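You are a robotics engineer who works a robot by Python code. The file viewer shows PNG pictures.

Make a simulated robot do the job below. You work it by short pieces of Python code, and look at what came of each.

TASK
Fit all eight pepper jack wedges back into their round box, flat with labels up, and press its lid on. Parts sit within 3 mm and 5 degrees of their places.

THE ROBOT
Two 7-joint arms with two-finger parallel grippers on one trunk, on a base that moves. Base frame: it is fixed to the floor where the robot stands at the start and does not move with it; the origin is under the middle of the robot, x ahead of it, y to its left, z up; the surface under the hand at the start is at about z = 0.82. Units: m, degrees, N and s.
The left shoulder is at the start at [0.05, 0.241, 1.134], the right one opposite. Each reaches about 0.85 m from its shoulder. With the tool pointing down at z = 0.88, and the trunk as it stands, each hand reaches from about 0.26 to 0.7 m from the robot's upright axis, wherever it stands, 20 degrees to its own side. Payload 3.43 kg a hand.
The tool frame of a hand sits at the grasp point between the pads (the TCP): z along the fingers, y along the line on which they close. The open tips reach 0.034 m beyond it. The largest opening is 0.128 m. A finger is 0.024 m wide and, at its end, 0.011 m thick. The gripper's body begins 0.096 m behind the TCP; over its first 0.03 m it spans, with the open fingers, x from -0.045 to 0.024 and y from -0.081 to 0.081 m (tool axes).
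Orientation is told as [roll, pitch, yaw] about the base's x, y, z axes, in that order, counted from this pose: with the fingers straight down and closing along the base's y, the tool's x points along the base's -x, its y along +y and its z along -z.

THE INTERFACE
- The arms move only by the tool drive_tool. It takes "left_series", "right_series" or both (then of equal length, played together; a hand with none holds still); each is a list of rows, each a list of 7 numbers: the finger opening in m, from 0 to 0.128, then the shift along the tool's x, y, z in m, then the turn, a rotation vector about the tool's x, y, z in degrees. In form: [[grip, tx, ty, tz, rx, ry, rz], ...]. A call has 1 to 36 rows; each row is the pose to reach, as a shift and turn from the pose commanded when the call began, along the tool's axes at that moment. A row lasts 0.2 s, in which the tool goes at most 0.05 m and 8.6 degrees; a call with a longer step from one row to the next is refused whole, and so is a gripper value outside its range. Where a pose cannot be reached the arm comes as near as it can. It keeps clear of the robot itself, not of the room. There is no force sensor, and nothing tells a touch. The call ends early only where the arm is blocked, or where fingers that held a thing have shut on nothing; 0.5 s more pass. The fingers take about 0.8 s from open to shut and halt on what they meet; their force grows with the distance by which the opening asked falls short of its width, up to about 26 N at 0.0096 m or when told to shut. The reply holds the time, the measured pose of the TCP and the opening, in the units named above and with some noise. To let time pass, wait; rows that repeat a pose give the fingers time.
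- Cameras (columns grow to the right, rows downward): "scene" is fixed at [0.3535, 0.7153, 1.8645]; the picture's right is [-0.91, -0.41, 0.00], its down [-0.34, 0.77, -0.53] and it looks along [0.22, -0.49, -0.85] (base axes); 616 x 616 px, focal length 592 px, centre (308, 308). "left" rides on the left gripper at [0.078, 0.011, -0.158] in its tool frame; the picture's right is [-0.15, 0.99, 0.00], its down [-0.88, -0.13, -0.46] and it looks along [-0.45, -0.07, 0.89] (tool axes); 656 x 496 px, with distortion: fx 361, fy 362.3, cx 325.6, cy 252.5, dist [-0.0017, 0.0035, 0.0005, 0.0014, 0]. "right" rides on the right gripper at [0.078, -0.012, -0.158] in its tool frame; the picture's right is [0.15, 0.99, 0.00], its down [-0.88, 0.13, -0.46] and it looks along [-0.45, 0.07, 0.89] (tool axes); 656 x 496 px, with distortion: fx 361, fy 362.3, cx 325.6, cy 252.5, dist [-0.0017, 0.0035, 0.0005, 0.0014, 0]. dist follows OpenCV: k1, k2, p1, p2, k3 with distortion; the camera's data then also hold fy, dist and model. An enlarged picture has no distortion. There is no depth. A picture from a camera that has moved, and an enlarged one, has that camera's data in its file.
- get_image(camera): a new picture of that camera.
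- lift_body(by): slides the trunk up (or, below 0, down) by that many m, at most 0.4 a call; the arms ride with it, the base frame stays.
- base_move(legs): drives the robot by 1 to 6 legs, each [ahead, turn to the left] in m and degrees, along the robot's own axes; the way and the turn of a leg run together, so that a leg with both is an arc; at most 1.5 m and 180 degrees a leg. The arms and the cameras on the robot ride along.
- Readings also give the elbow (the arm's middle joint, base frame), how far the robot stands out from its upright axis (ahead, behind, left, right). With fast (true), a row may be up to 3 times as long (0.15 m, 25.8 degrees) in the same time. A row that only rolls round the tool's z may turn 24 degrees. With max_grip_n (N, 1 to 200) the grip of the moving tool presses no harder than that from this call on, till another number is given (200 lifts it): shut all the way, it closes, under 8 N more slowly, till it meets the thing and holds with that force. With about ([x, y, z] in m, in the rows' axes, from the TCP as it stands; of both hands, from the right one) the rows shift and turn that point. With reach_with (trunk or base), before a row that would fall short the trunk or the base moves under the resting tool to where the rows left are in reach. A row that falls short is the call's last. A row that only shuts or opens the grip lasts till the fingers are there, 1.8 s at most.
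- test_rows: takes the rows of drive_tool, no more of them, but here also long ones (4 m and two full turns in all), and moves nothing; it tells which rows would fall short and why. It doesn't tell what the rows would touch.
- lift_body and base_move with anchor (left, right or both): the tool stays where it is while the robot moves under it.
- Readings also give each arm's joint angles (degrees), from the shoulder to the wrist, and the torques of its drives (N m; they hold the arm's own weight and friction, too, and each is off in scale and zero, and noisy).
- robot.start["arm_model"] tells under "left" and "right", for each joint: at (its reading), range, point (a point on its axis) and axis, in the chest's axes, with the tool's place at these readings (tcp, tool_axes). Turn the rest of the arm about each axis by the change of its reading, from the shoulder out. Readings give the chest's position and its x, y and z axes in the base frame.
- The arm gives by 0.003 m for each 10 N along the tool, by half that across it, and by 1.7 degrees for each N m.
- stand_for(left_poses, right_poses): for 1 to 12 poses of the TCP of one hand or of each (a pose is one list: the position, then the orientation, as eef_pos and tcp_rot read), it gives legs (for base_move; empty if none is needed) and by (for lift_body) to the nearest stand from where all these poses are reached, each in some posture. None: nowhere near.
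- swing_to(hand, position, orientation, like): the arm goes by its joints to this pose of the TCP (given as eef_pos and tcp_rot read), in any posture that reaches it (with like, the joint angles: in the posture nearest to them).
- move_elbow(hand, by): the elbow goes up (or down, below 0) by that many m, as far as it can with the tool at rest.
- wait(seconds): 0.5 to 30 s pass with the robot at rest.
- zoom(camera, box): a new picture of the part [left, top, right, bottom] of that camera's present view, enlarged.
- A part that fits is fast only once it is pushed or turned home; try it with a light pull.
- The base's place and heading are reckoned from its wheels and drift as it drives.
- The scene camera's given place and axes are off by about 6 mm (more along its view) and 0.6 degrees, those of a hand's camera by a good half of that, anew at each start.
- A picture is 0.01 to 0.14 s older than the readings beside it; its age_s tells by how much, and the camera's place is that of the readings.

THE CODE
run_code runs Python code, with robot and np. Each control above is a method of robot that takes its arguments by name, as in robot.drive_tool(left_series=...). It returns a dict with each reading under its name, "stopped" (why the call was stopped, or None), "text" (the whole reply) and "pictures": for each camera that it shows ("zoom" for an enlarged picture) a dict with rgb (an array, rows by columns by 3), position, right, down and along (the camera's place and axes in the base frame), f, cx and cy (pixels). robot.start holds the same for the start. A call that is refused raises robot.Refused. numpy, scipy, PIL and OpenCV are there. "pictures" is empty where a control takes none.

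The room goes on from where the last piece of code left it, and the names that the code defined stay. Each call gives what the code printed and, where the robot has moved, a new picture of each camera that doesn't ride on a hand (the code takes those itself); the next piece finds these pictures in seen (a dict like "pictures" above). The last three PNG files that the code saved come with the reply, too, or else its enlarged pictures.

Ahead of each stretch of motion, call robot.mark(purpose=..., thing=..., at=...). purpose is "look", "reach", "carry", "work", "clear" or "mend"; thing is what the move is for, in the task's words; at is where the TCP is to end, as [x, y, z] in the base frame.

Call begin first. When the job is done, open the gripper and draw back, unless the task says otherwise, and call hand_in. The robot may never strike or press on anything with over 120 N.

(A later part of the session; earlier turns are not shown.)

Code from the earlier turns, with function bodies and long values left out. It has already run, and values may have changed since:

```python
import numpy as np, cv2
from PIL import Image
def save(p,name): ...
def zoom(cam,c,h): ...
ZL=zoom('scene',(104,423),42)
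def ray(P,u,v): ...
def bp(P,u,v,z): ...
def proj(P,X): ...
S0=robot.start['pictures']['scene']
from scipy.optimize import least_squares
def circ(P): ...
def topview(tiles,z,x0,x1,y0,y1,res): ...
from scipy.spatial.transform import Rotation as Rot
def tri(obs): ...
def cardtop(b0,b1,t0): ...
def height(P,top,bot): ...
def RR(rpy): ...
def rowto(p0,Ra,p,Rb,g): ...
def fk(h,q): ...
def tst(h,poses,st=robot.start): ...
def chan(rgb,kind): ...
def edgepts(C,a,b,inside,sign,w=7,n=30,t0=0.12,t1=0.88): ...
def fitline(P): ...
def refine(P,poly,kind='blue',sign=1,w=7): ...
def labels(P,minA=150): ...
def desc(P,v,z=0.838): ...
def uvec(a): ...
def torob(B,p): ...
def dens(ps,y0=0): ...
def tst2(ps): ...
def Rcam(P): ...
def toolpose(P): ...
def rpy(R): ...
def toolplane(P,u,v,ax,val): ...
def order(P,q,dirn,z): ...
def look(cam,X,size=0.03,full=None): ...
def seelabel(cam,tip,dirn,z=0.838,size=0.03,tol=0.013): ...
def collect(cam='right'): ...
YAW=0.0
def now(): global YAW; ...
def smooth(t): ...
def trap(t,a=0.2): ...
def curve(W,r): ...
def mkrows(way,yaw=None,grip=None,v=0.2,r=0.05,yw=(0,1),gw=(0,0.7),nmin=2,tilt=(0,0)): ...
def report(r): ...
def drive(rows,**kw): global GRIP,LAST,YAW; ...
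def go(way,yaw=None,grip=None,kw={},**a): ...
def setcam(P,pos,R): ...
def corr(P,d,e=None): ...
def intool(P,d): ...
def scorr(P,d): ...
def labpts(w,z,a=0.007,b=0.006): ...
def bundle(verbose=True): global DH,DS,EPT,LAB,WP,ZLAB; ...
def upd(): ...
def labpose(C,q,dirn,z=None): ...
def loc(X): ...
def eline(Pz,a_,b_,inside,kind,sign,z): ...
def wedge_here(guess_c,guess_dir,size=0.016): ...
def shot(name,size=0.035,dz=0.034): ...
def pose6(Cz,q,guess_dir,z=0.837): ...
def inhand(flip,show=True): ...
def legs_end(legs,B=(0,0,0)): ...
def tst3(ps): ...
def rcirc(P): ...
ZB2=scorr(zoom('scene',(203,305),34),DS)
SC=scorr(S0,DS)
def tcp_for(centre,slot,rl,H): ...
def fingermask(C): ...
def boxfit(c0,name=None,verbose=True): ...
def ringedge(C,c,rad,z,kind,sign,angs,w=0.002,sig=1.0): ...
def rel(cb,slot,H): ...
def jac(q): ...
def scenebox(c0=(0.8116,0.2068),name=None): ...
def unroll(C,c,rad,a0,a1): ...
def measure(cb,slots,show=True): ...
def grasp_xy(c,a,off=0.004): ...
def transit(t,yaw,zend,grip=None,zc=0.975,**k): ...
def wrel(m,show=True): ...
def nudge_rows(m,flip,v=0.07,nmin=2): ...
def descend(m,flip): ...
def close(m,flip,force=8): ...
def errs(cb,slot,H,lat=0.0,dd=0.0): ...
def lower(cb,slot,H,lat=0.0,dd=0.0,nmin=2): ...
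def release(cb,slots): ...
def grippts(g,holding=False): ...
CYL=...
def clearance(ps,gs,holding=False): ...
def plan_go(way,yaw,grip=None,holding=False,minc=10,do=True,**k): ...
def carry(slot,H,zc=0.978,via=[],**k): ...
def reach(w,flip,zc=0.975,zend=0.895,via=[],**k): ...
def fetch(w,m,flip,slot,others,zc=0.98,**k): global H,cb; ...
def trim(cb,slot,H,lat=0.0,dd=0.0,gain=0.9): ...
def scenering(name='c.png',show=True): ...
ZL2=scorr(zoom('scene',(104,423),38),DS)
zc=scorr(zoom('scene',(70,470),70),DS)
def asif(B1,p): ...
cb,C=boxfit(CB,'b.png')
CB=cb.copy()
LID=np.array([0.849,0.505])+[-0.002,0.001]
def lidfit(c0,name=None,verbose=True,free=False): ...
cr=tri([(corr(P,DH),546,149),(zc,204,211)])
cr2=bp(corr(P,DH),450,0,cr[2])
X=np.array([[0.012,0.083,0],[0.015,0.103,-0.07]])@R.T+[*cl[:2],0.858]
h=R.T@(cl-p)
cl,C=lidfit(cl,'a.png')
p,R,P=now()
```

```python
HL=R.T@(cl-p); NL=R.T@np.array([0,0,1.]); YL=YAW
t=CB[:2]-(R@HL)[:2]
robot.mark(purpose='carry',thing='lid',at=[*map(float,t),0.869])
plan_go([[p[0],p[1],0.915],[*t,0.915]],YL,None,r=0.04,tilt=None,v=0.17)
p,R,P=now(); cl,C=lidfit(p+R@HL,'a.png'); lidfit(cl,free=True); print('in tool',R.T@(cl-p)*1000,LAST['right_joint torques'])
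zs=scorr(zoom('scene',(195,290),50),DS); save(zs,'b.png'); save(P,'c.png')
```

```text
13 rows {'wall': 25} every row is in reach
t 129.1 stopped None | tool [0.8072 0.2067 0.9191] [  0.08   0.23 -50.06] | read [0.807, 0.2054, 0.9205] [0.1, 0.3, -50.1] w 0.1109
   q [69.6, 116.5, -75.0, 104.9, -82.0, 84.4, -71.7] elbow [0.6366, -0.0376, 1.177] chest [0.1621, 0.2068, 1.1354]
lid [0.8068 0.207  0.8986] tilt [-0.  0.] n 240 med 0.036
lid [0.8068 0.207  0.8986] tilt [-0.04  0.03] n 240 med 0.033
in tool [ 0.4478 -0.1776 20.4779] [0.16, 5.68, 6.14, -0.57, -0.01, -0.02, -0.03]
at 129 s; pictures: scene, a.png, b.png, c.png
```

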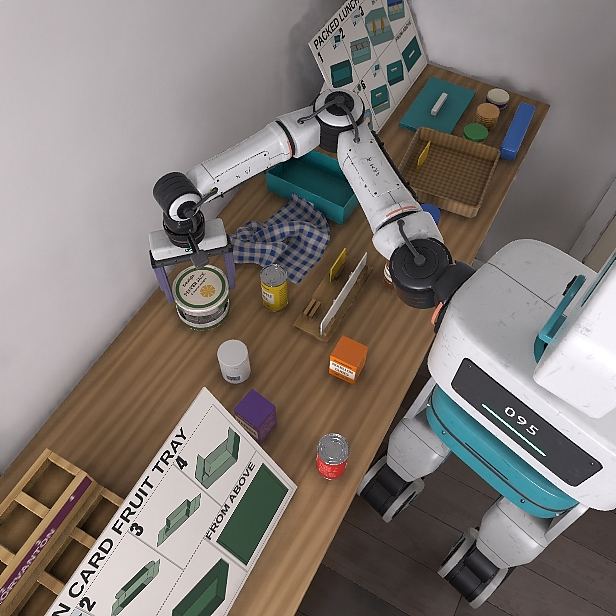

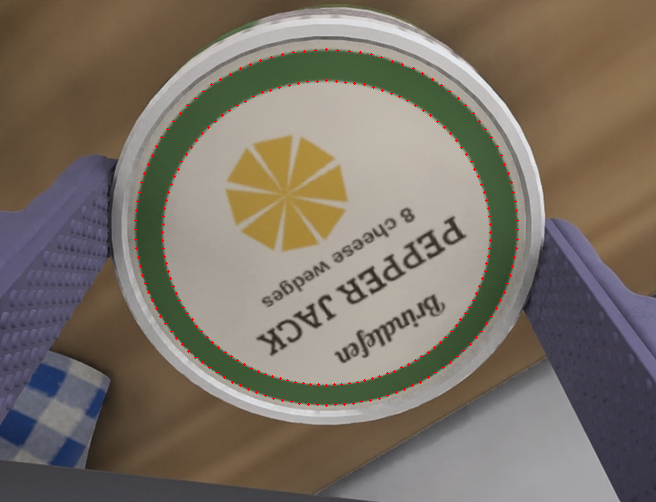

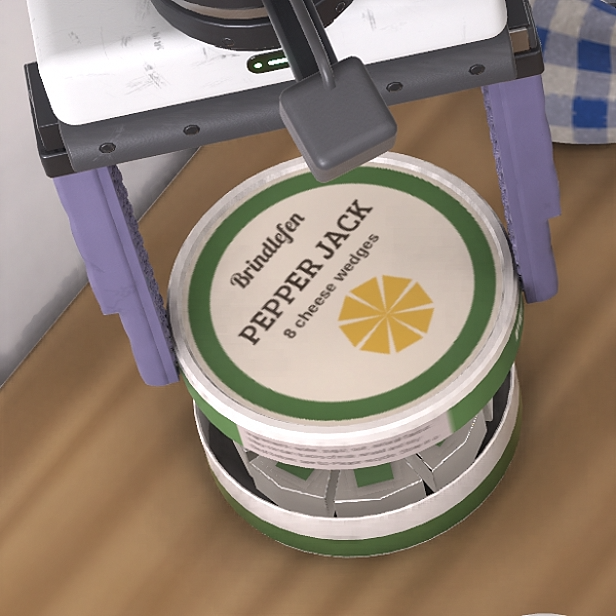

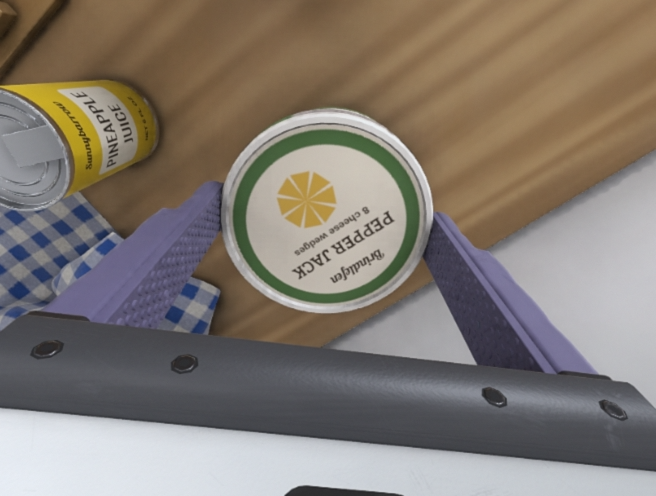

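```python
def ringobs(C,c0):
    m=fingermask(C); x=np.array(c0,float); angs=np.arange(0,360,1.5)
    for w in (0.0045,0.0025,0.0015):
        E=[(e,0.04195) for e in ringedge(C,x,0.04195,x[2],'red',-1,angs,w=w)]+[(e,0.04888) for e in ringedge(C,x,0.04888,x[2],'red',1,angs,w=w)]
        E=[(e,r_) for e,r_ in E if not m[int(e[1]),int(e[0])] and e[3]/w>500]
        D=np.array([ray(C,*e[:2]) for e,_ in E]); rr=np.array([r_ for _,r_ in E]); sg=np.where(rr>0.045,1,-1)
        def f(x,z=None):
            z=x[2] if z is None else z
            X=C['position']+D*((z-C['position'][2])/D[:,2])[:,None]; return np.hypot(X[:,0]-x[0],X[:,1]-x[1])-rr-sg*x[3]
        s=least_squares(f,np.r_[x[:3],0],loss='cauchy',f_scale=w/10,x_scale=0.001); x=s.x[:3]
    return x,np.median(np.abs(s.fun))
x_tab,md=ringobs(ZL2,[0.849,0.505,0.837]); print('on table',x_tab,md,ringobs(scorr(ZL,DS),[0.849,0.505,0.837]))
def ztool():
    p,R,_=now(); t,_,_=fk('right',LAST['right_joint angles']); zf=(np.array(LAST['chest position'])+np.array(LAST['chest axes']).T@t)[2]
    return p[2],LAST['right_eef_pos'][2],zf
def scenelid(name=None):
    p,R,_=now(); xs=[]
    for hw in (32,35,38):
        uv=proj(SC,[0.8116,0.2077,p[2]-0.03])[0]; C=scorr(zoom('scene',uv,hw),DS); x,md=ringobs(C,[0.811,0.2075,p[2]-0.0205]); xs.append(x)
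    if name: save(C,name)
    x=np.mean(xs,0); zt=ztool(); z=np.mean(zt)-HL[2]; o=C['position']; y=o+(x-o)*(z-o[2])/(x[2]-o[2])
    print('scene lid free',(x*1000).round(2),'zs',np.round([1000*a[2] for a in xs],1),'| z tool',np.round(zt,4),'-> at that z',(y*1000).round(2)); return x,y
x,y=scenelid('b.png'); sb,_=scenebox()
p,R,P=now(); zc2=corr(look('right',p+R@[0.055,-0.008,0.04],0.03),DH); im=zc2['rgb'].copy()
cbh=np.r_[(p+R@HL)[:2]+(sb[:2]-y[:2]),p[2]-HL[2]-(y[2]-0.8205)]
for uv in proj(zc2,[[*(cbh[:2]+0.0533*uvec(a)),cbh[2]] for a in range(80,200,4)]): cv2.circle(im,(int(round(uv[0])),int(round(uv[1]))),1,(255,0,0),-1)
Image.fromarray(im).save('a.png')
```

```text
on table [0.8493 0.5047 0.8368] 3.2722428650838e-05 (array([0.8493, 0.5046, 0.8368]), np.float64(3.068831963565115e-05))
scene lid free [808.25 205.79 898.02] zs [898. 898. 898.] | z tool [0.9191 0.9205 0.9201] -> at that z [807.58 206.55 899.47]
scene box [811.59 207.79] inl 86
at 129 s; pictures: b.png, a.png
```

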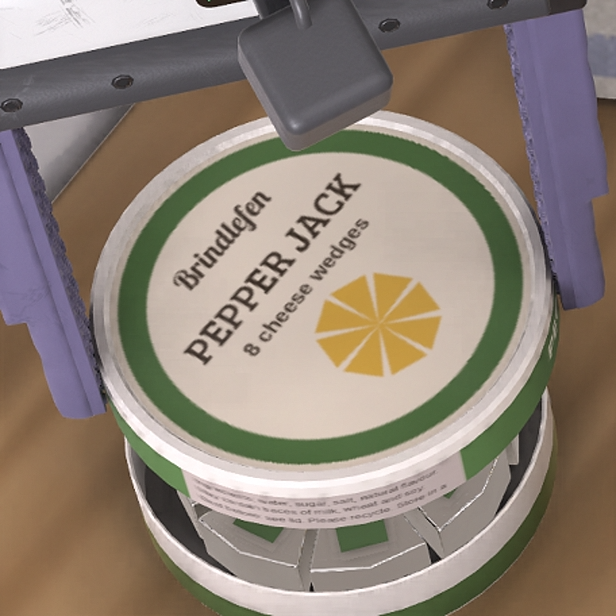

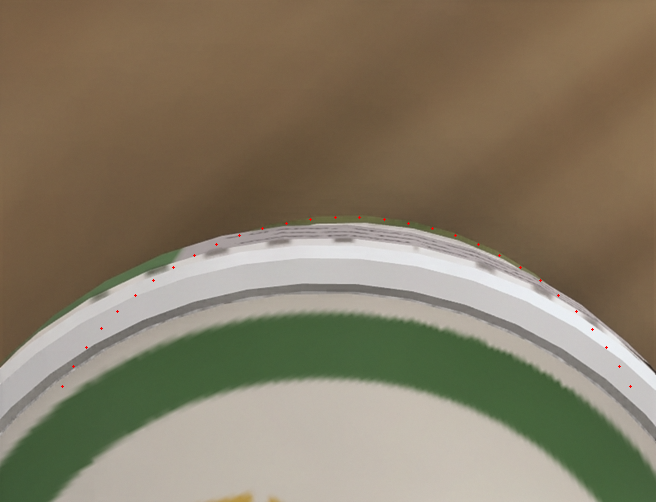

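```python
SB=np.array([0.81163,0.20776])
def lidpos(name='b.png'):
    x,y=scenelid(name); o=SC['position']; z=x[2]+0.0009; e=o+(x-o)*(z-o[2])/(x[2]-o[2])
    print('lid off centre (mm)',((e[:2]-SB)*1000).round(2),'label z',round(e[2]*1000,1),'bottom above rim',round((e[2]-0.0163-0.8438)*1000,1),'tq',LAST['right_joint torques']); return e
e=lidpos(); p,R,_=now()
t=p+np.r_[SB-e[:2],(0.8438+0.003+0.0163)-e[2]]
go([[*t[:2],p[2]-0.018],t],None,None,v=0.06,tilt=None,r=0.01)
e=lidpos(); sb,_=scenebox()
```

```text
scene lid free [808.25 205.79 898.03] zs [898. 898. 898.] | z tool [0.9191 0.9205 0.9201] -> at that z [807.58 206.55 899.47]
lid off centre (mm) [-3.8  -1.49] label z 898.9 bottom above rim 38.8 tq [0.16, 5.68, 6.14, -0.57, -0.01, -0.02, -0.03]
t 130.3 stopped None | tool [0.8102 0.2105 0.883 ] [  0.28   0.23 -49.99] | read [0.8111, 0.2083, 0.8831] [0.1, 0.3, -50.1] w 0.1109
   q [70.1, 114.6, -81.4, 103.8, -84.1, 78.6, -71.6] elbow [0.6395, -0.0344, 1.1775] chest [0.162, 0.2069, 1.1356]
scene lid free [812.77 209.14 861.85] zs [861.8 861.9 861.8] | z tool [0.883  0.8831 0.8839] -> at that z [812.3  209.66 862.88]
lid off centre (mm) [0.73 1.83] label z 862.7 bottom above rim 2.6 tq [0.84, 5.08, 6.26, -0.1, 0.06, -0.05, -0.02]
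scene box [808.8  208.68] inl 37
at 130 s; pictures: scene, b.png
```

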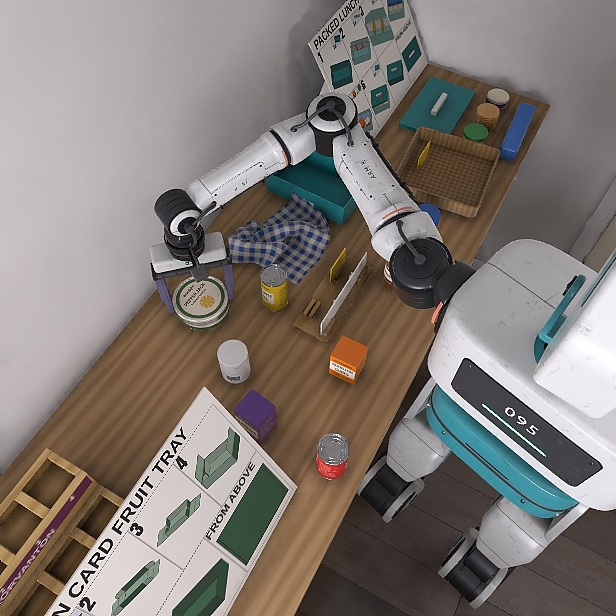

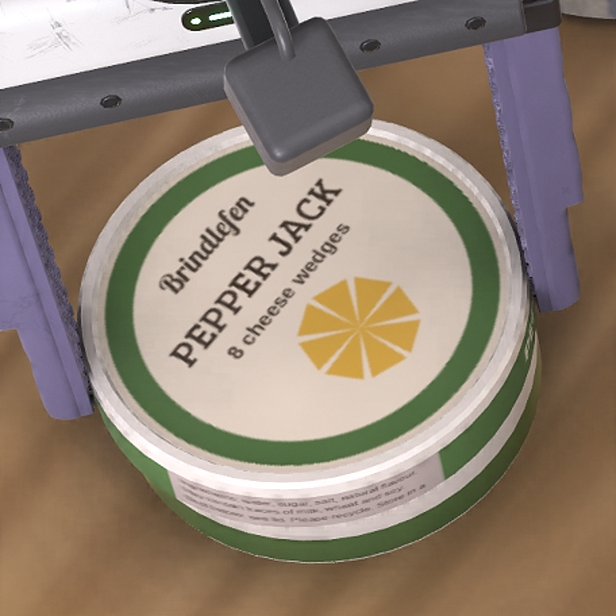

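```python
def boxbottom(C=None):
    C=C or scorr(zoom('scene',(203,305),34),DS)
    E=ringedge(C,SB,0.0533,0.8205,'green',-1,np.arange(78,192,1.5),w=0.004); X=np.array([bp(C,*e[:2],0.8205) for e in E])
    s=least_squares(lambda x:np.hypot(X[:,0]-x[0],X[:,1]-x[1])-0.0533,SB,loss='soft_l1',f_scale=0.0001,x_scale=0.001); print('box foot',(s.x*1000).round(2),'med',(np.median(np.abs(s.fun))*1000).round(3)); return s.x
boxbottom(ZB2); boxbottom()
def shift(d,n=1,grip=0.0,**kw):
    p,R,_=now(); t=R.T@np.array(d,float); return drive([[grip,*map(float,t*k/n),0,0,0] for k in range(1,n+1)],**kw)
shift([*(0.85*(SB-e[:2])),-0.001])
e=lidpos(); boxbottom();
```

```text
box foot [811.68 206.7 ] med 0.032
box foot [811.76 207.55] med 0.028
t 130.7 stopped None | tool [0.81   0.209  0.8816] [  0.08   0.15 -49.91] | read [0.8096, 0.2072, 0.8811] [0.1, 0.3, -50.1] w 0.1109
   q [70.0, 114.8, -81.6, 103.9, -84.1, 78.4, -71.7] elbow [0.6389, -0.0352, 1.1784] chest [0.162, 0.2068, 1.1355]
scene lid free [812.2  207.75 860.55] zs [860.5 860.6 860.5] | z tool [0.8816 0.8811 0.8828] -> at that z [811.83 208.17 861.38]
lid off centre (mm) [0.17 0.44] label z 861.5 bottom above rim 1.4 tq [0.74, 5.39, 6.09, 0.06, -0.04, -0.01, 0.03]
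box foot [811.75 207.55] med 0.032
at 131 s; pictures: scene, b.png
```

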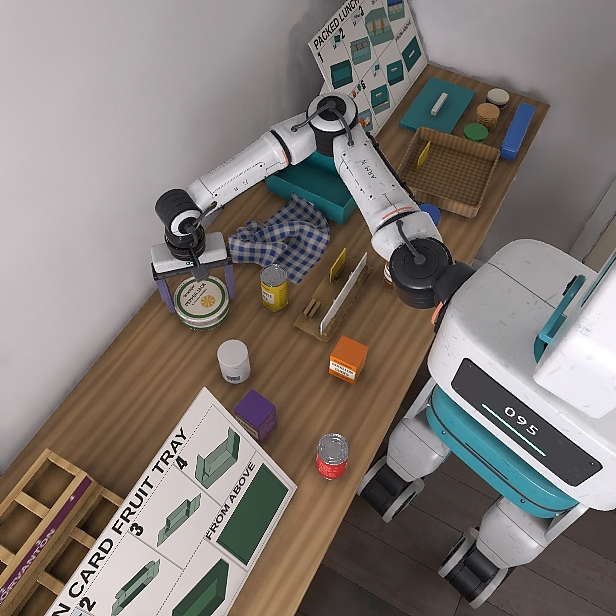

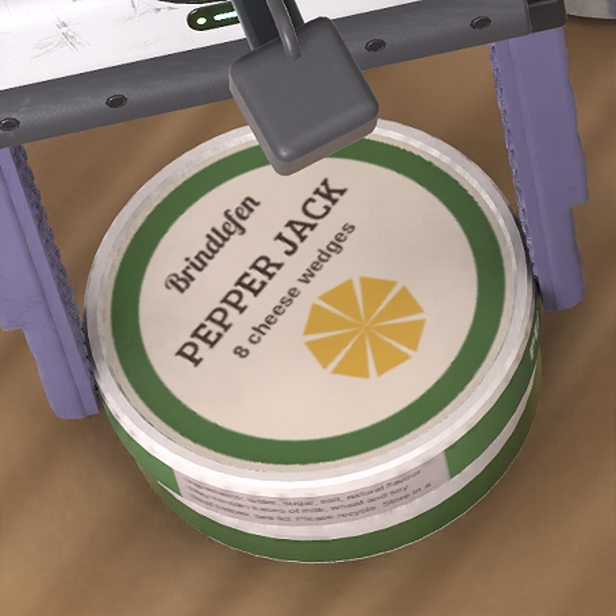

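```python
robot.mark(purpose='work',thing='lid',at=[0.810,0.208,0.867])
TQF=np.array(LAST['right_joint torques']); ZC=e[2]
def press(dz,n,dxy=(0,0)):
    global ZC,e
    shift([*dxy,dz],n); ZC+=dz; e=lidpos(); boxbottom()
    J=jac(LAST['right_joint angles']); dt=np.array(LAST['right_joint torques'])-TQF; W=1/np.array([.3,.3,.2,.2,.07,.07,.07])
    F=np.linalg.lstsq(J[:,:3]*W[:,None],-dt*W,rcond=None)[0]
    p,R,_=now(); cl,_=lidfit(p+R@HL,'a.png',free=True); print('asked label z',round(ZC*1000,1),'force on tool',F.round(1),'in tool',(R.T@(cl-p)*1000).round(2))
press(-0.007,3,(-0.0001,-0.0003))
```

```text
t 131.8 stopped None | tool [0.8108 0.207  0.8732] [  0.18   0.13 -50.13] | read [0.8101, 0.2045, 0.8739] [0.1, 0.3, -50.1] w 0.1109
   q [69.6, 114.8, -82.8, 104.0, -84.3, 76.8, -71.8] elbow [0.6363, -0.0346, 1.1751] chest [0.1621, 0.2068, 1.1355]
scene lid free [811.74 206.25 852.91] zs [852.9 852.9 852.9] | z tool [0.8732 0.8739 0.875 ] -> at that z [811.44 206.59 853.58]
lid off centre (mm) [-0.29 -1.05] label z 853.8 bottom above rim -6.3 tq [0.84, 4.53, 6.48, 0.24, 0.05, 0.06, 0.02]
box foot [811.69 207.54] med 0.032
lid [0.8104 0.2073 0.8527] tilt [-0.05 -0.12] n 240 med 0.032
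asked label z 854.5 force on tool [-0.5  0.2  0.8] in tool [ 0.45 -0.17 20.48]
at 132 s; pictures: scene, b.png, a.png
```

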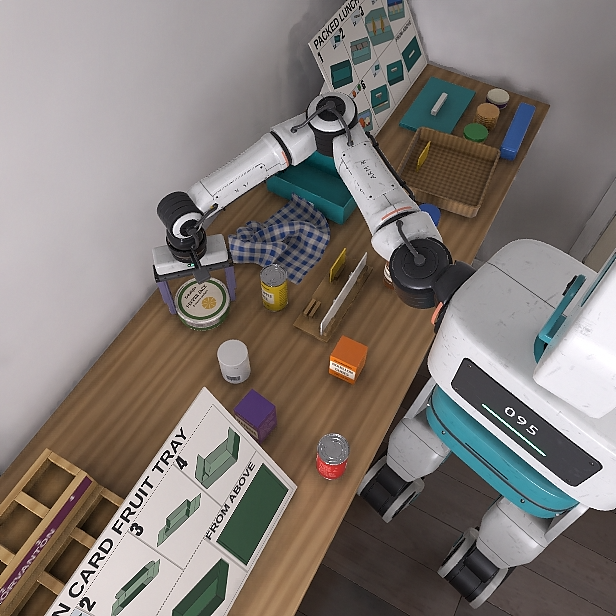

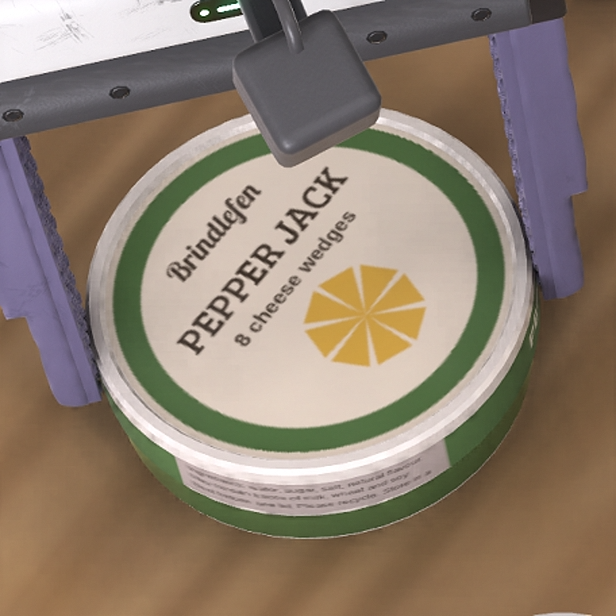

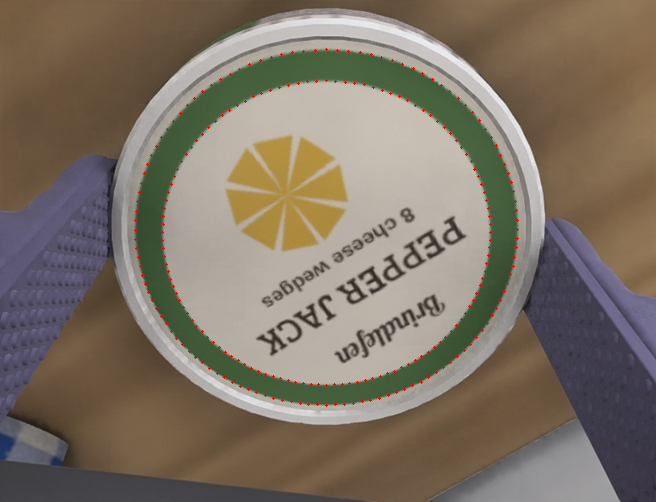

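```python
p,R,_=now()
rows=[[0.0,*map(float,R.T@np.array([0.0002,0.0007,-d])),0,0,0] for d in (0.002,0.0045,0.007,0.0095,0.012)]
drive(rows); ZC-=0.012
def state():
    global e
    e=lidpos(); boxbottom()
    J=jac(LAST['right_joint angles']); dt=np.array(LAST['right_joint torques'])-TQF; W=1/np.array([.3,.3,.2,.2,.07,.07,.07])
    F=np.linalg.lstsq(J[:,:3]*W[:,None],-dt*W,rcond=None)[0]
    p,R,_=now(); cl,_=lidfit(p+R@HL,'a.png',free=True); print('asked label z',round(ZC*1000,1),'force on tool',F.round(1),'in tool',(R.T@(cl-p)*1000).round(2))
state()
```

```text
t 133.0 stopped None | tool [0.811  0.2082 0.8667] [  0.2    0.13 -50.14] | read [0.811, 0.2067, 0.8666] [0.2, 0.1, -50.1] w 0.1109
   q [69.2, 114.2, -83.8, 103.6, -84.6, 75.4, -71.6] elbow [0.6374, -0.0315, 1.1774] chest [0.1608, 0.2067, 1.1347]
scene lid free [812.12 207.4  846.08] zs [846.1 846.1 846.1] | z tool [0.8667 0.8666 0.8671] -> at that z [812.   207.53 846.34]
lid off centre (mm) [0.09 0.09] label z 847.0 bottom above rim -13.1 tq [-0.55, 2.53, 4.01, 0.29, 0.2, -0.5, 0.06]
box foot [811.8  207.66] med 0.048
lid [0.8106 0.2086 0.8462] tilt [-0.04 -0.13] n 240 med 0.033
asked label z 842.5 force on tool [-1.5 -1.7 -9.5] in tool [ 0.45 -0.17 20.48]
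at 133 s; pictures: scene, b.png, a.png
```

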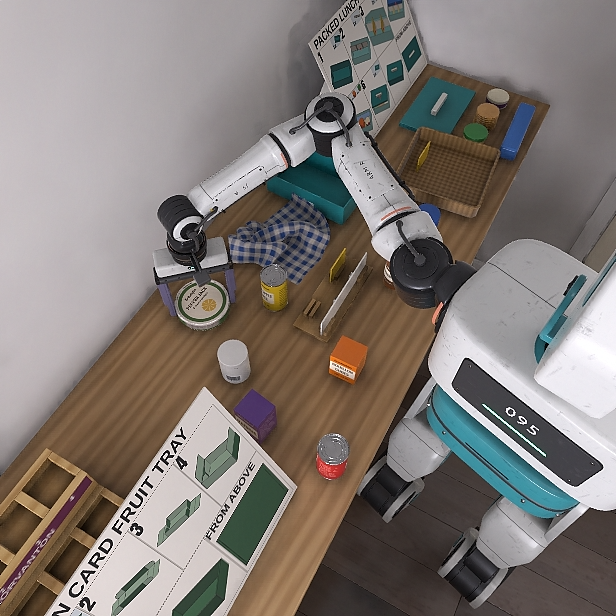

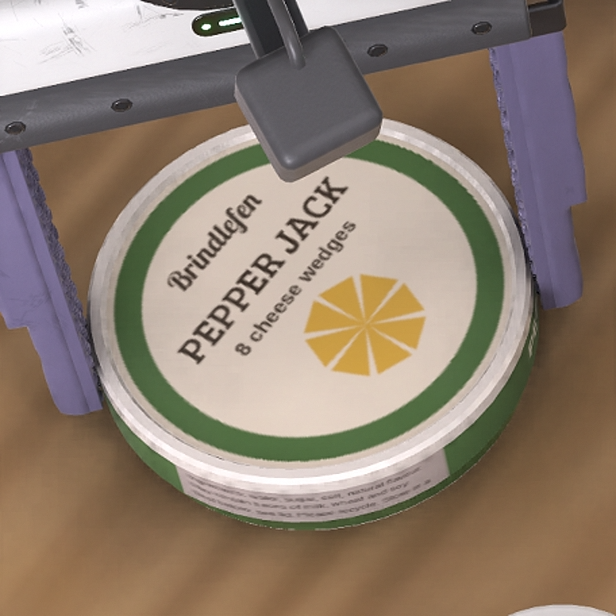

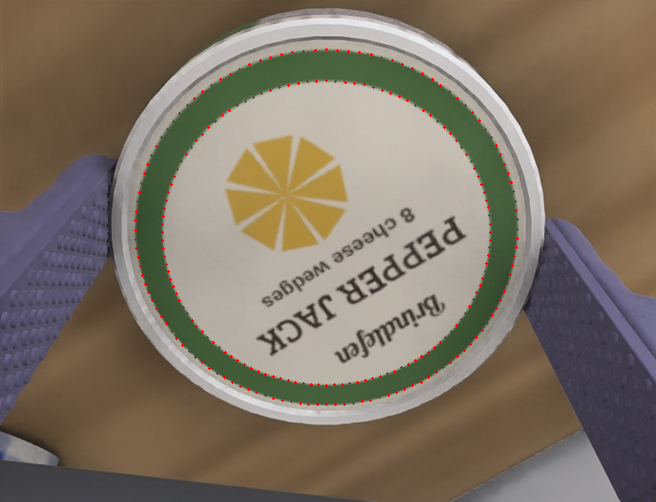

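```python
shift([0,0,-0.006],2); ZC-=0.006; state()
robot.mark(purpose='work',thing='lid',at=[0.810,0.208,0.871])
p,R,_=now()
rows=[[0.0,*map(float,R.T@np.array([0,0,d])),0,0,0] for d in (0.004,0.008,0.011,0.013,0.015)]
drive(rows); ZC+=0.015; state()
save(zoom('scene',(203,315),22),'c.png')
```

```text
t 133.9 stopped None | tool [0.8106 0.2074 0.8641] [  0.34   0.11 -50.02] | read [0.8103, 0.2074, 0.8641] [0.3, 0.1, -50.1] w 0.111
   q [69.0, 114.1, -84.3, 103.5, -84.6, 74.6, -71.7] elbow [0.6436, -0.031, 1.178] chest [0.1608, 0.2058, 1.1346]
scene lid free [812.05 207.57 844.55] zs [844.6 844.5 844.5] | z tool [0.8641 0.8641 0.8641] -> at that z [812.44 207.14 843.67]
lid off centre (mm) [0.03 0.26] label z 845.4 bottom above rim -14.7 tq [-1.74, 1.87, 1.88, 0.33, -0.01, -0.57, 0.04]
box foot [811.85 208.04] med 0.064
lid [0.8103 0.2077 0.8452] tilt [-0.04 -0.12] n 240 med 0.031
asked label z 836.5 force on tool [ -0.8  -2.1 -16.8] in tool [ 0.41 -0.16 18.94]
t 135.4 stopped None | tool [0.8104 0.2089 0.8706] [  0.12   0.19 -49.93] | read [0.8105, 0.2074, 0.8719] [0.1, 0.2, -50.1] w 0.1108
   q [68.8, 114.4, -82.8, 103.8, -84.2, 76.1, -71.6] elbow [0.6387, -0.028, 1.1758] chest [0.1616, 0.2064, 1.1359]
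scene lid free [812.34 207.68 851.02] zs [851. 851. 851.] | z tool [0.8706 0.8719 0.872 ] -> at that z [812.33 207.69 851.03]
lid off centre (mm) [0.31 0.37] label z 851.9 bottom above rim -8.2 tq [1.06, 5.83, 6.7, 0.17, -0.08, 0.07, 0.06]
box foot [814.61 205.33] med 0.079
lid [0.81   0.2092 0.8519] tilt [-0.09  0.09] n 240 med 0.032
asked label z 851.5 force on tool [0.1 0.3 2.3] in tool [ 0.4  -0.15 18.63]
at 135 s; pictures: scene, b.png, a.png, c.png
```

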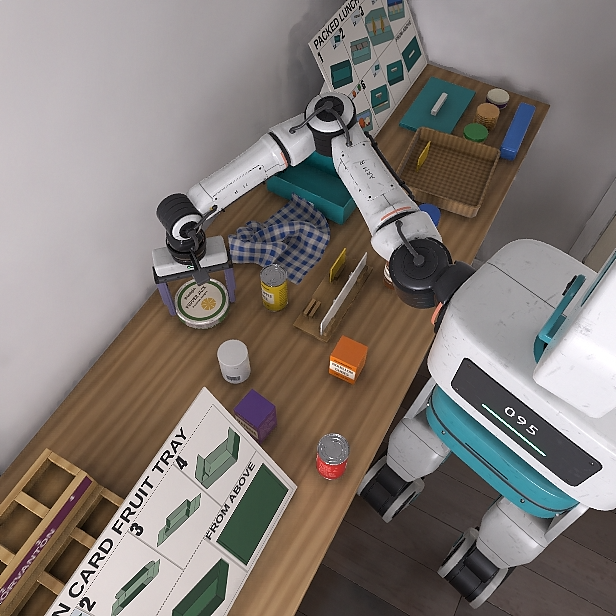

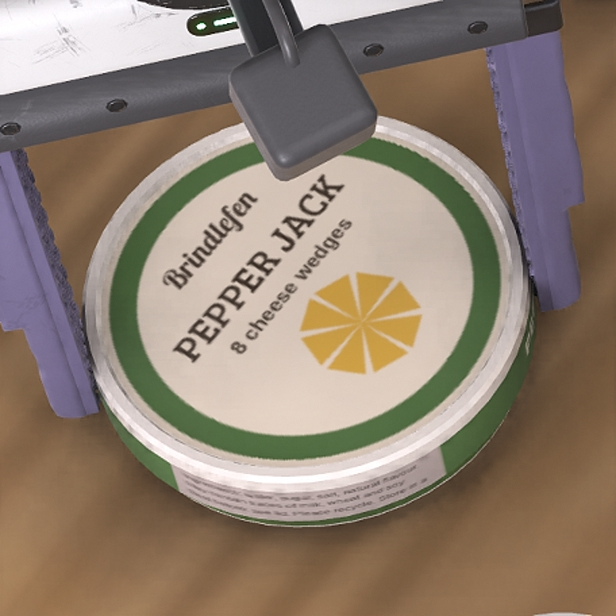

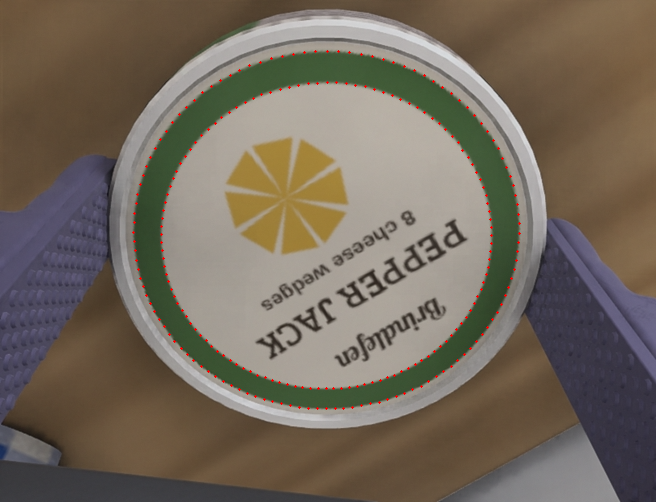

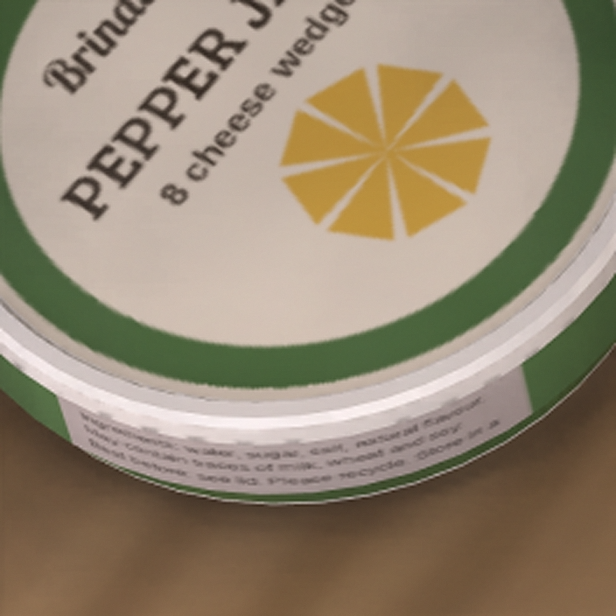

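```python
robot.mark(purpose='carry',thing='round box',at=[0.810,0.208,0.865])
shift([0,0,-0.0058],3); ZC-=0.0058; state()
assert e[2]<0.8475
p,R,_=now()
robot.mark(purpose='clear',thing='lid',at=[0.775,0.13,1.0])
drive([[0.127,0,0,0,0,0,0]])
plan_go([[p[0],p[1],0.97],[0.775,0.13,1.0]],YAW,None,tilt=None)
C=scorr(zoom('scene',(203,305),34),DS); save(C,'a.png'); print(ringobs(C,[*SB,0.8465])); boxbottom(C)
cl,_=lidfit([0.810,0.208,0.8465],'b.png',free=True)
S1=robot.get_image(camera='scene')['pictures']['scene']
Image.fromarray(np.hstack([S0['rgb'],S1['rgb'],np.clip(3*np.abs(S0['rgb'].astype(int)-S1['rgb']),0,255).astype(np.uint8)])).save('c.png')
```

```text
t 136.4 stopped None | tool [0.8124 0.2076 0.8654] [  0.13   0.12 -49.95] | read [0.8101, 0.2061, 0.866] [0.1, 0.2, -50.1] w 0.1108
   q [68.6, 114.2, -83.6, 103.6, -84.4, 75.1, -71.7] elbow [0.6396, -0.0314, 1.1768] chest [0.1616, 0.2064, 1.1359]
scene lid free [812.88 207.32 845.84] zs [845.8 845.9 845.8] | z tool [0.8654 0.866  0.8668] -> at that z [812.99 207.2  845.6 ]
lid off centre (mm) [0.85 0.  ] label z 846.7 bottom above rim -13.4 tq [0.6, 4.54, 6.23, -0.37, 0.03, -0.05, -0.02]
box foot [813.14 207.19] med 0.057
lid [0.8121 0.2078 0.8467] tilt [-0.14  0.03] n 240 med 0.029
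asked label z 845.7 force on tool [-0.2 -0.3 -0.3] in tool [ 0.4  -0.15 18.63]
t 136.9 stopped None | tool [0.8125 0.2076 0.8654] [  0.15   0.12 -49.95] | read [0.8101, 0.2062, 0.8659] [0.1, 0.2, -50.1] w 0.1266
   q [68.6, 114.1, -83.6, 103.5, -84.4, 75.0, -71.7] elbow [0.6396, -0.0314, 1.1768] chest [0.1614, 0.2064, 1.1359]
6 rows {'wall': 37, 'yellow': 33} every row is in reach
t 138.6 stopped None | tool [0.7743 0.1308 1.0001] [  0.25   0.12 -49.98] | read [0.773, 0.1294, 0.9995] [0.2, 0.2, -50.1] w 0.1266
   q [75.2, 130.9, -66.6, 109.7, -76.5, 97.8, -79.1] elbow [0.5705, -0.0869, 1.1908] chest [0.1614, 0.2065, 1.1355]
(array([0.8128, 0.2074, 0.8448]), np.float64(2.906057734799743e-05))
box foot [812.64 207.7 ] med 0.058
lid [0.8118 0.2086 0.8452] tilt [-0.15 -0.02] n 240 med 0.03
at 139 s; pictures: scene, a.png, b.png, c.png
```

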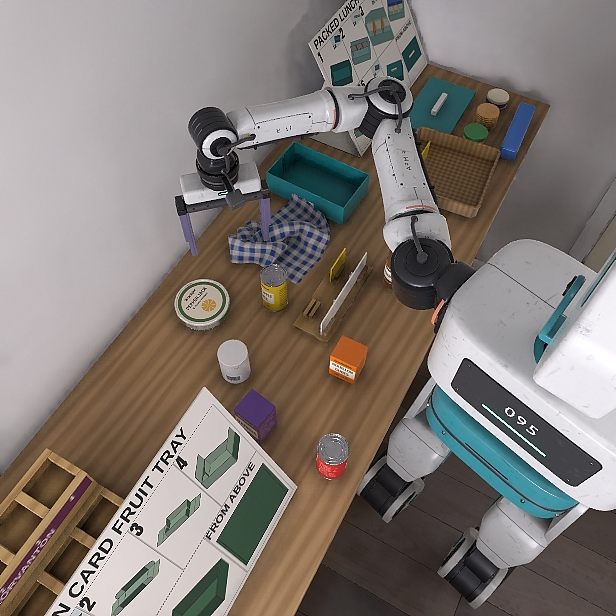

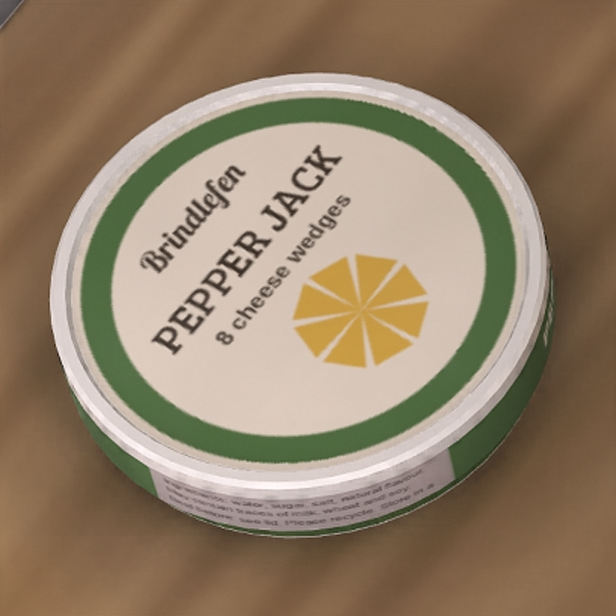

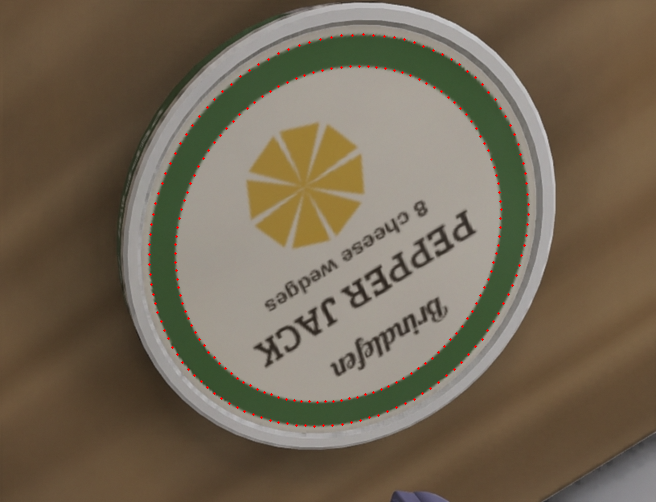

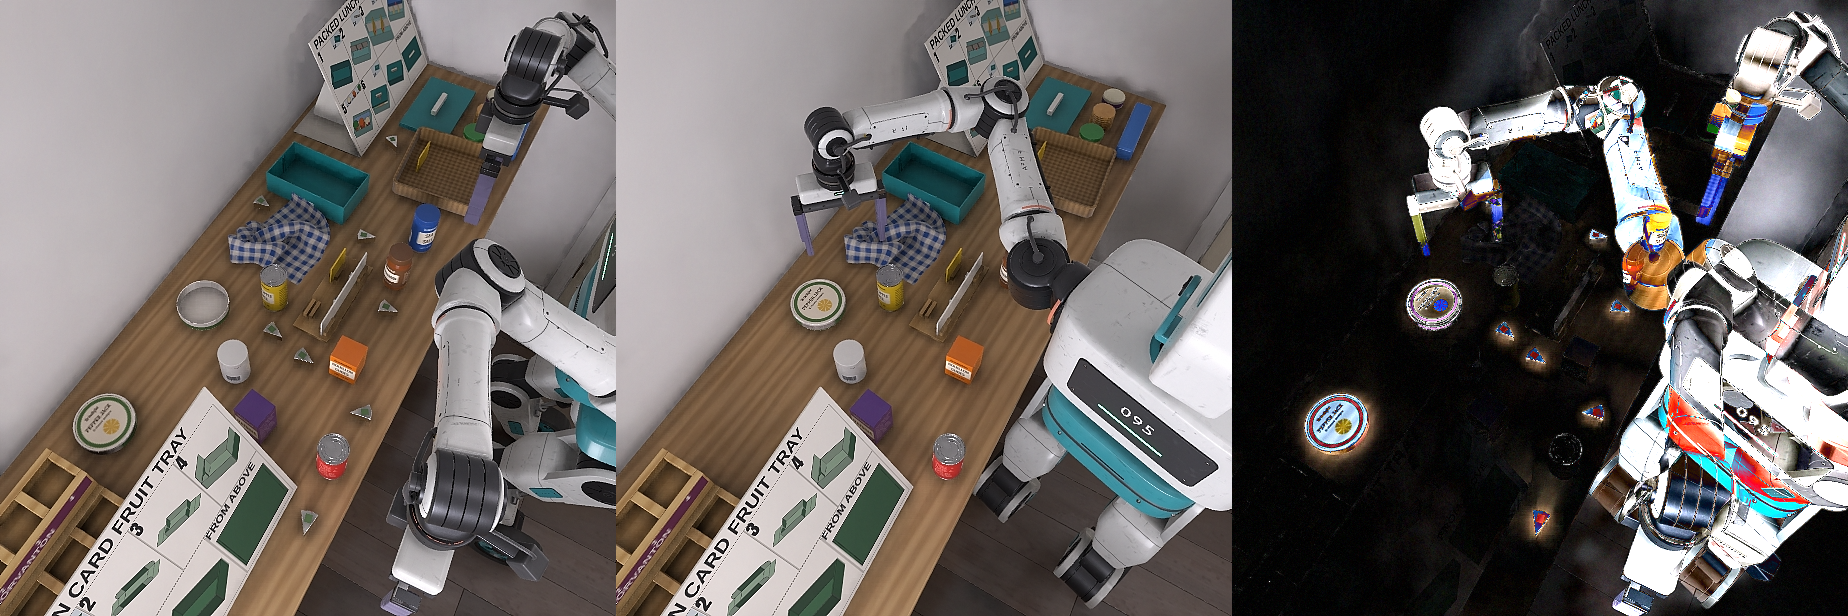

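```python
P=corr(now()[2],DH); im=P['rgb'].copy()
for k,(x,y,r_,h) in CYL.items():
    uv=proj(P,[x,y,h])[0]; print(k,uv.round())
    if 0<uv[0]<656 and 0<uv[1]<496: cv2.drawMarker(im,(int(uv[0]),int(uv[1])),(255,0,0),0,10,1)
Image.fromarray(im).save('a.png'); save(zoom('scene',(405,255),50),'b.png')
```

```text
red [  -536. -17730.]
salt [-357.  112.]
cinn [-282.  -28.]
yellow [220.  87.]
white [ 465. -192.]
orange [ -26. -538.]
purple [  626. -1107.]
at 139 s; pictures: a.png, b.png
```

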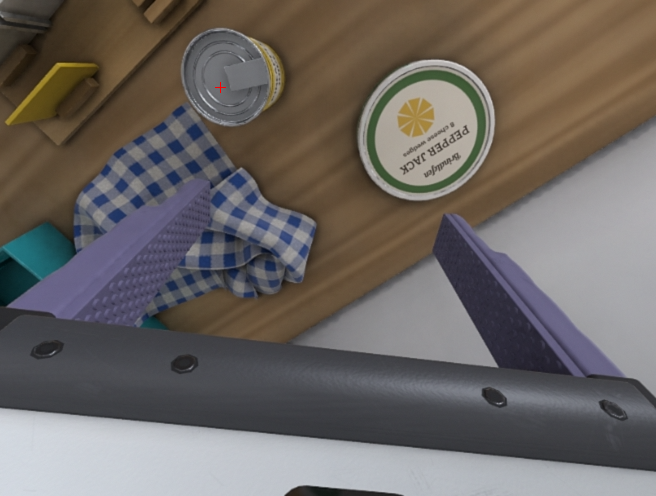

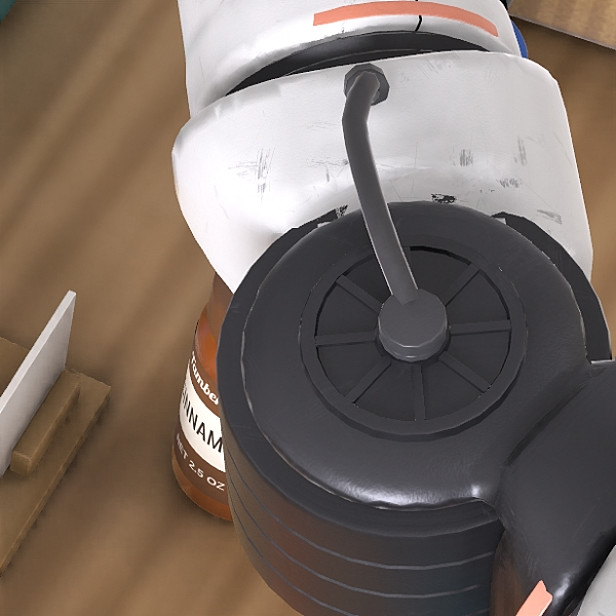

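Request:
hand_in()

```text
Handed in.
```

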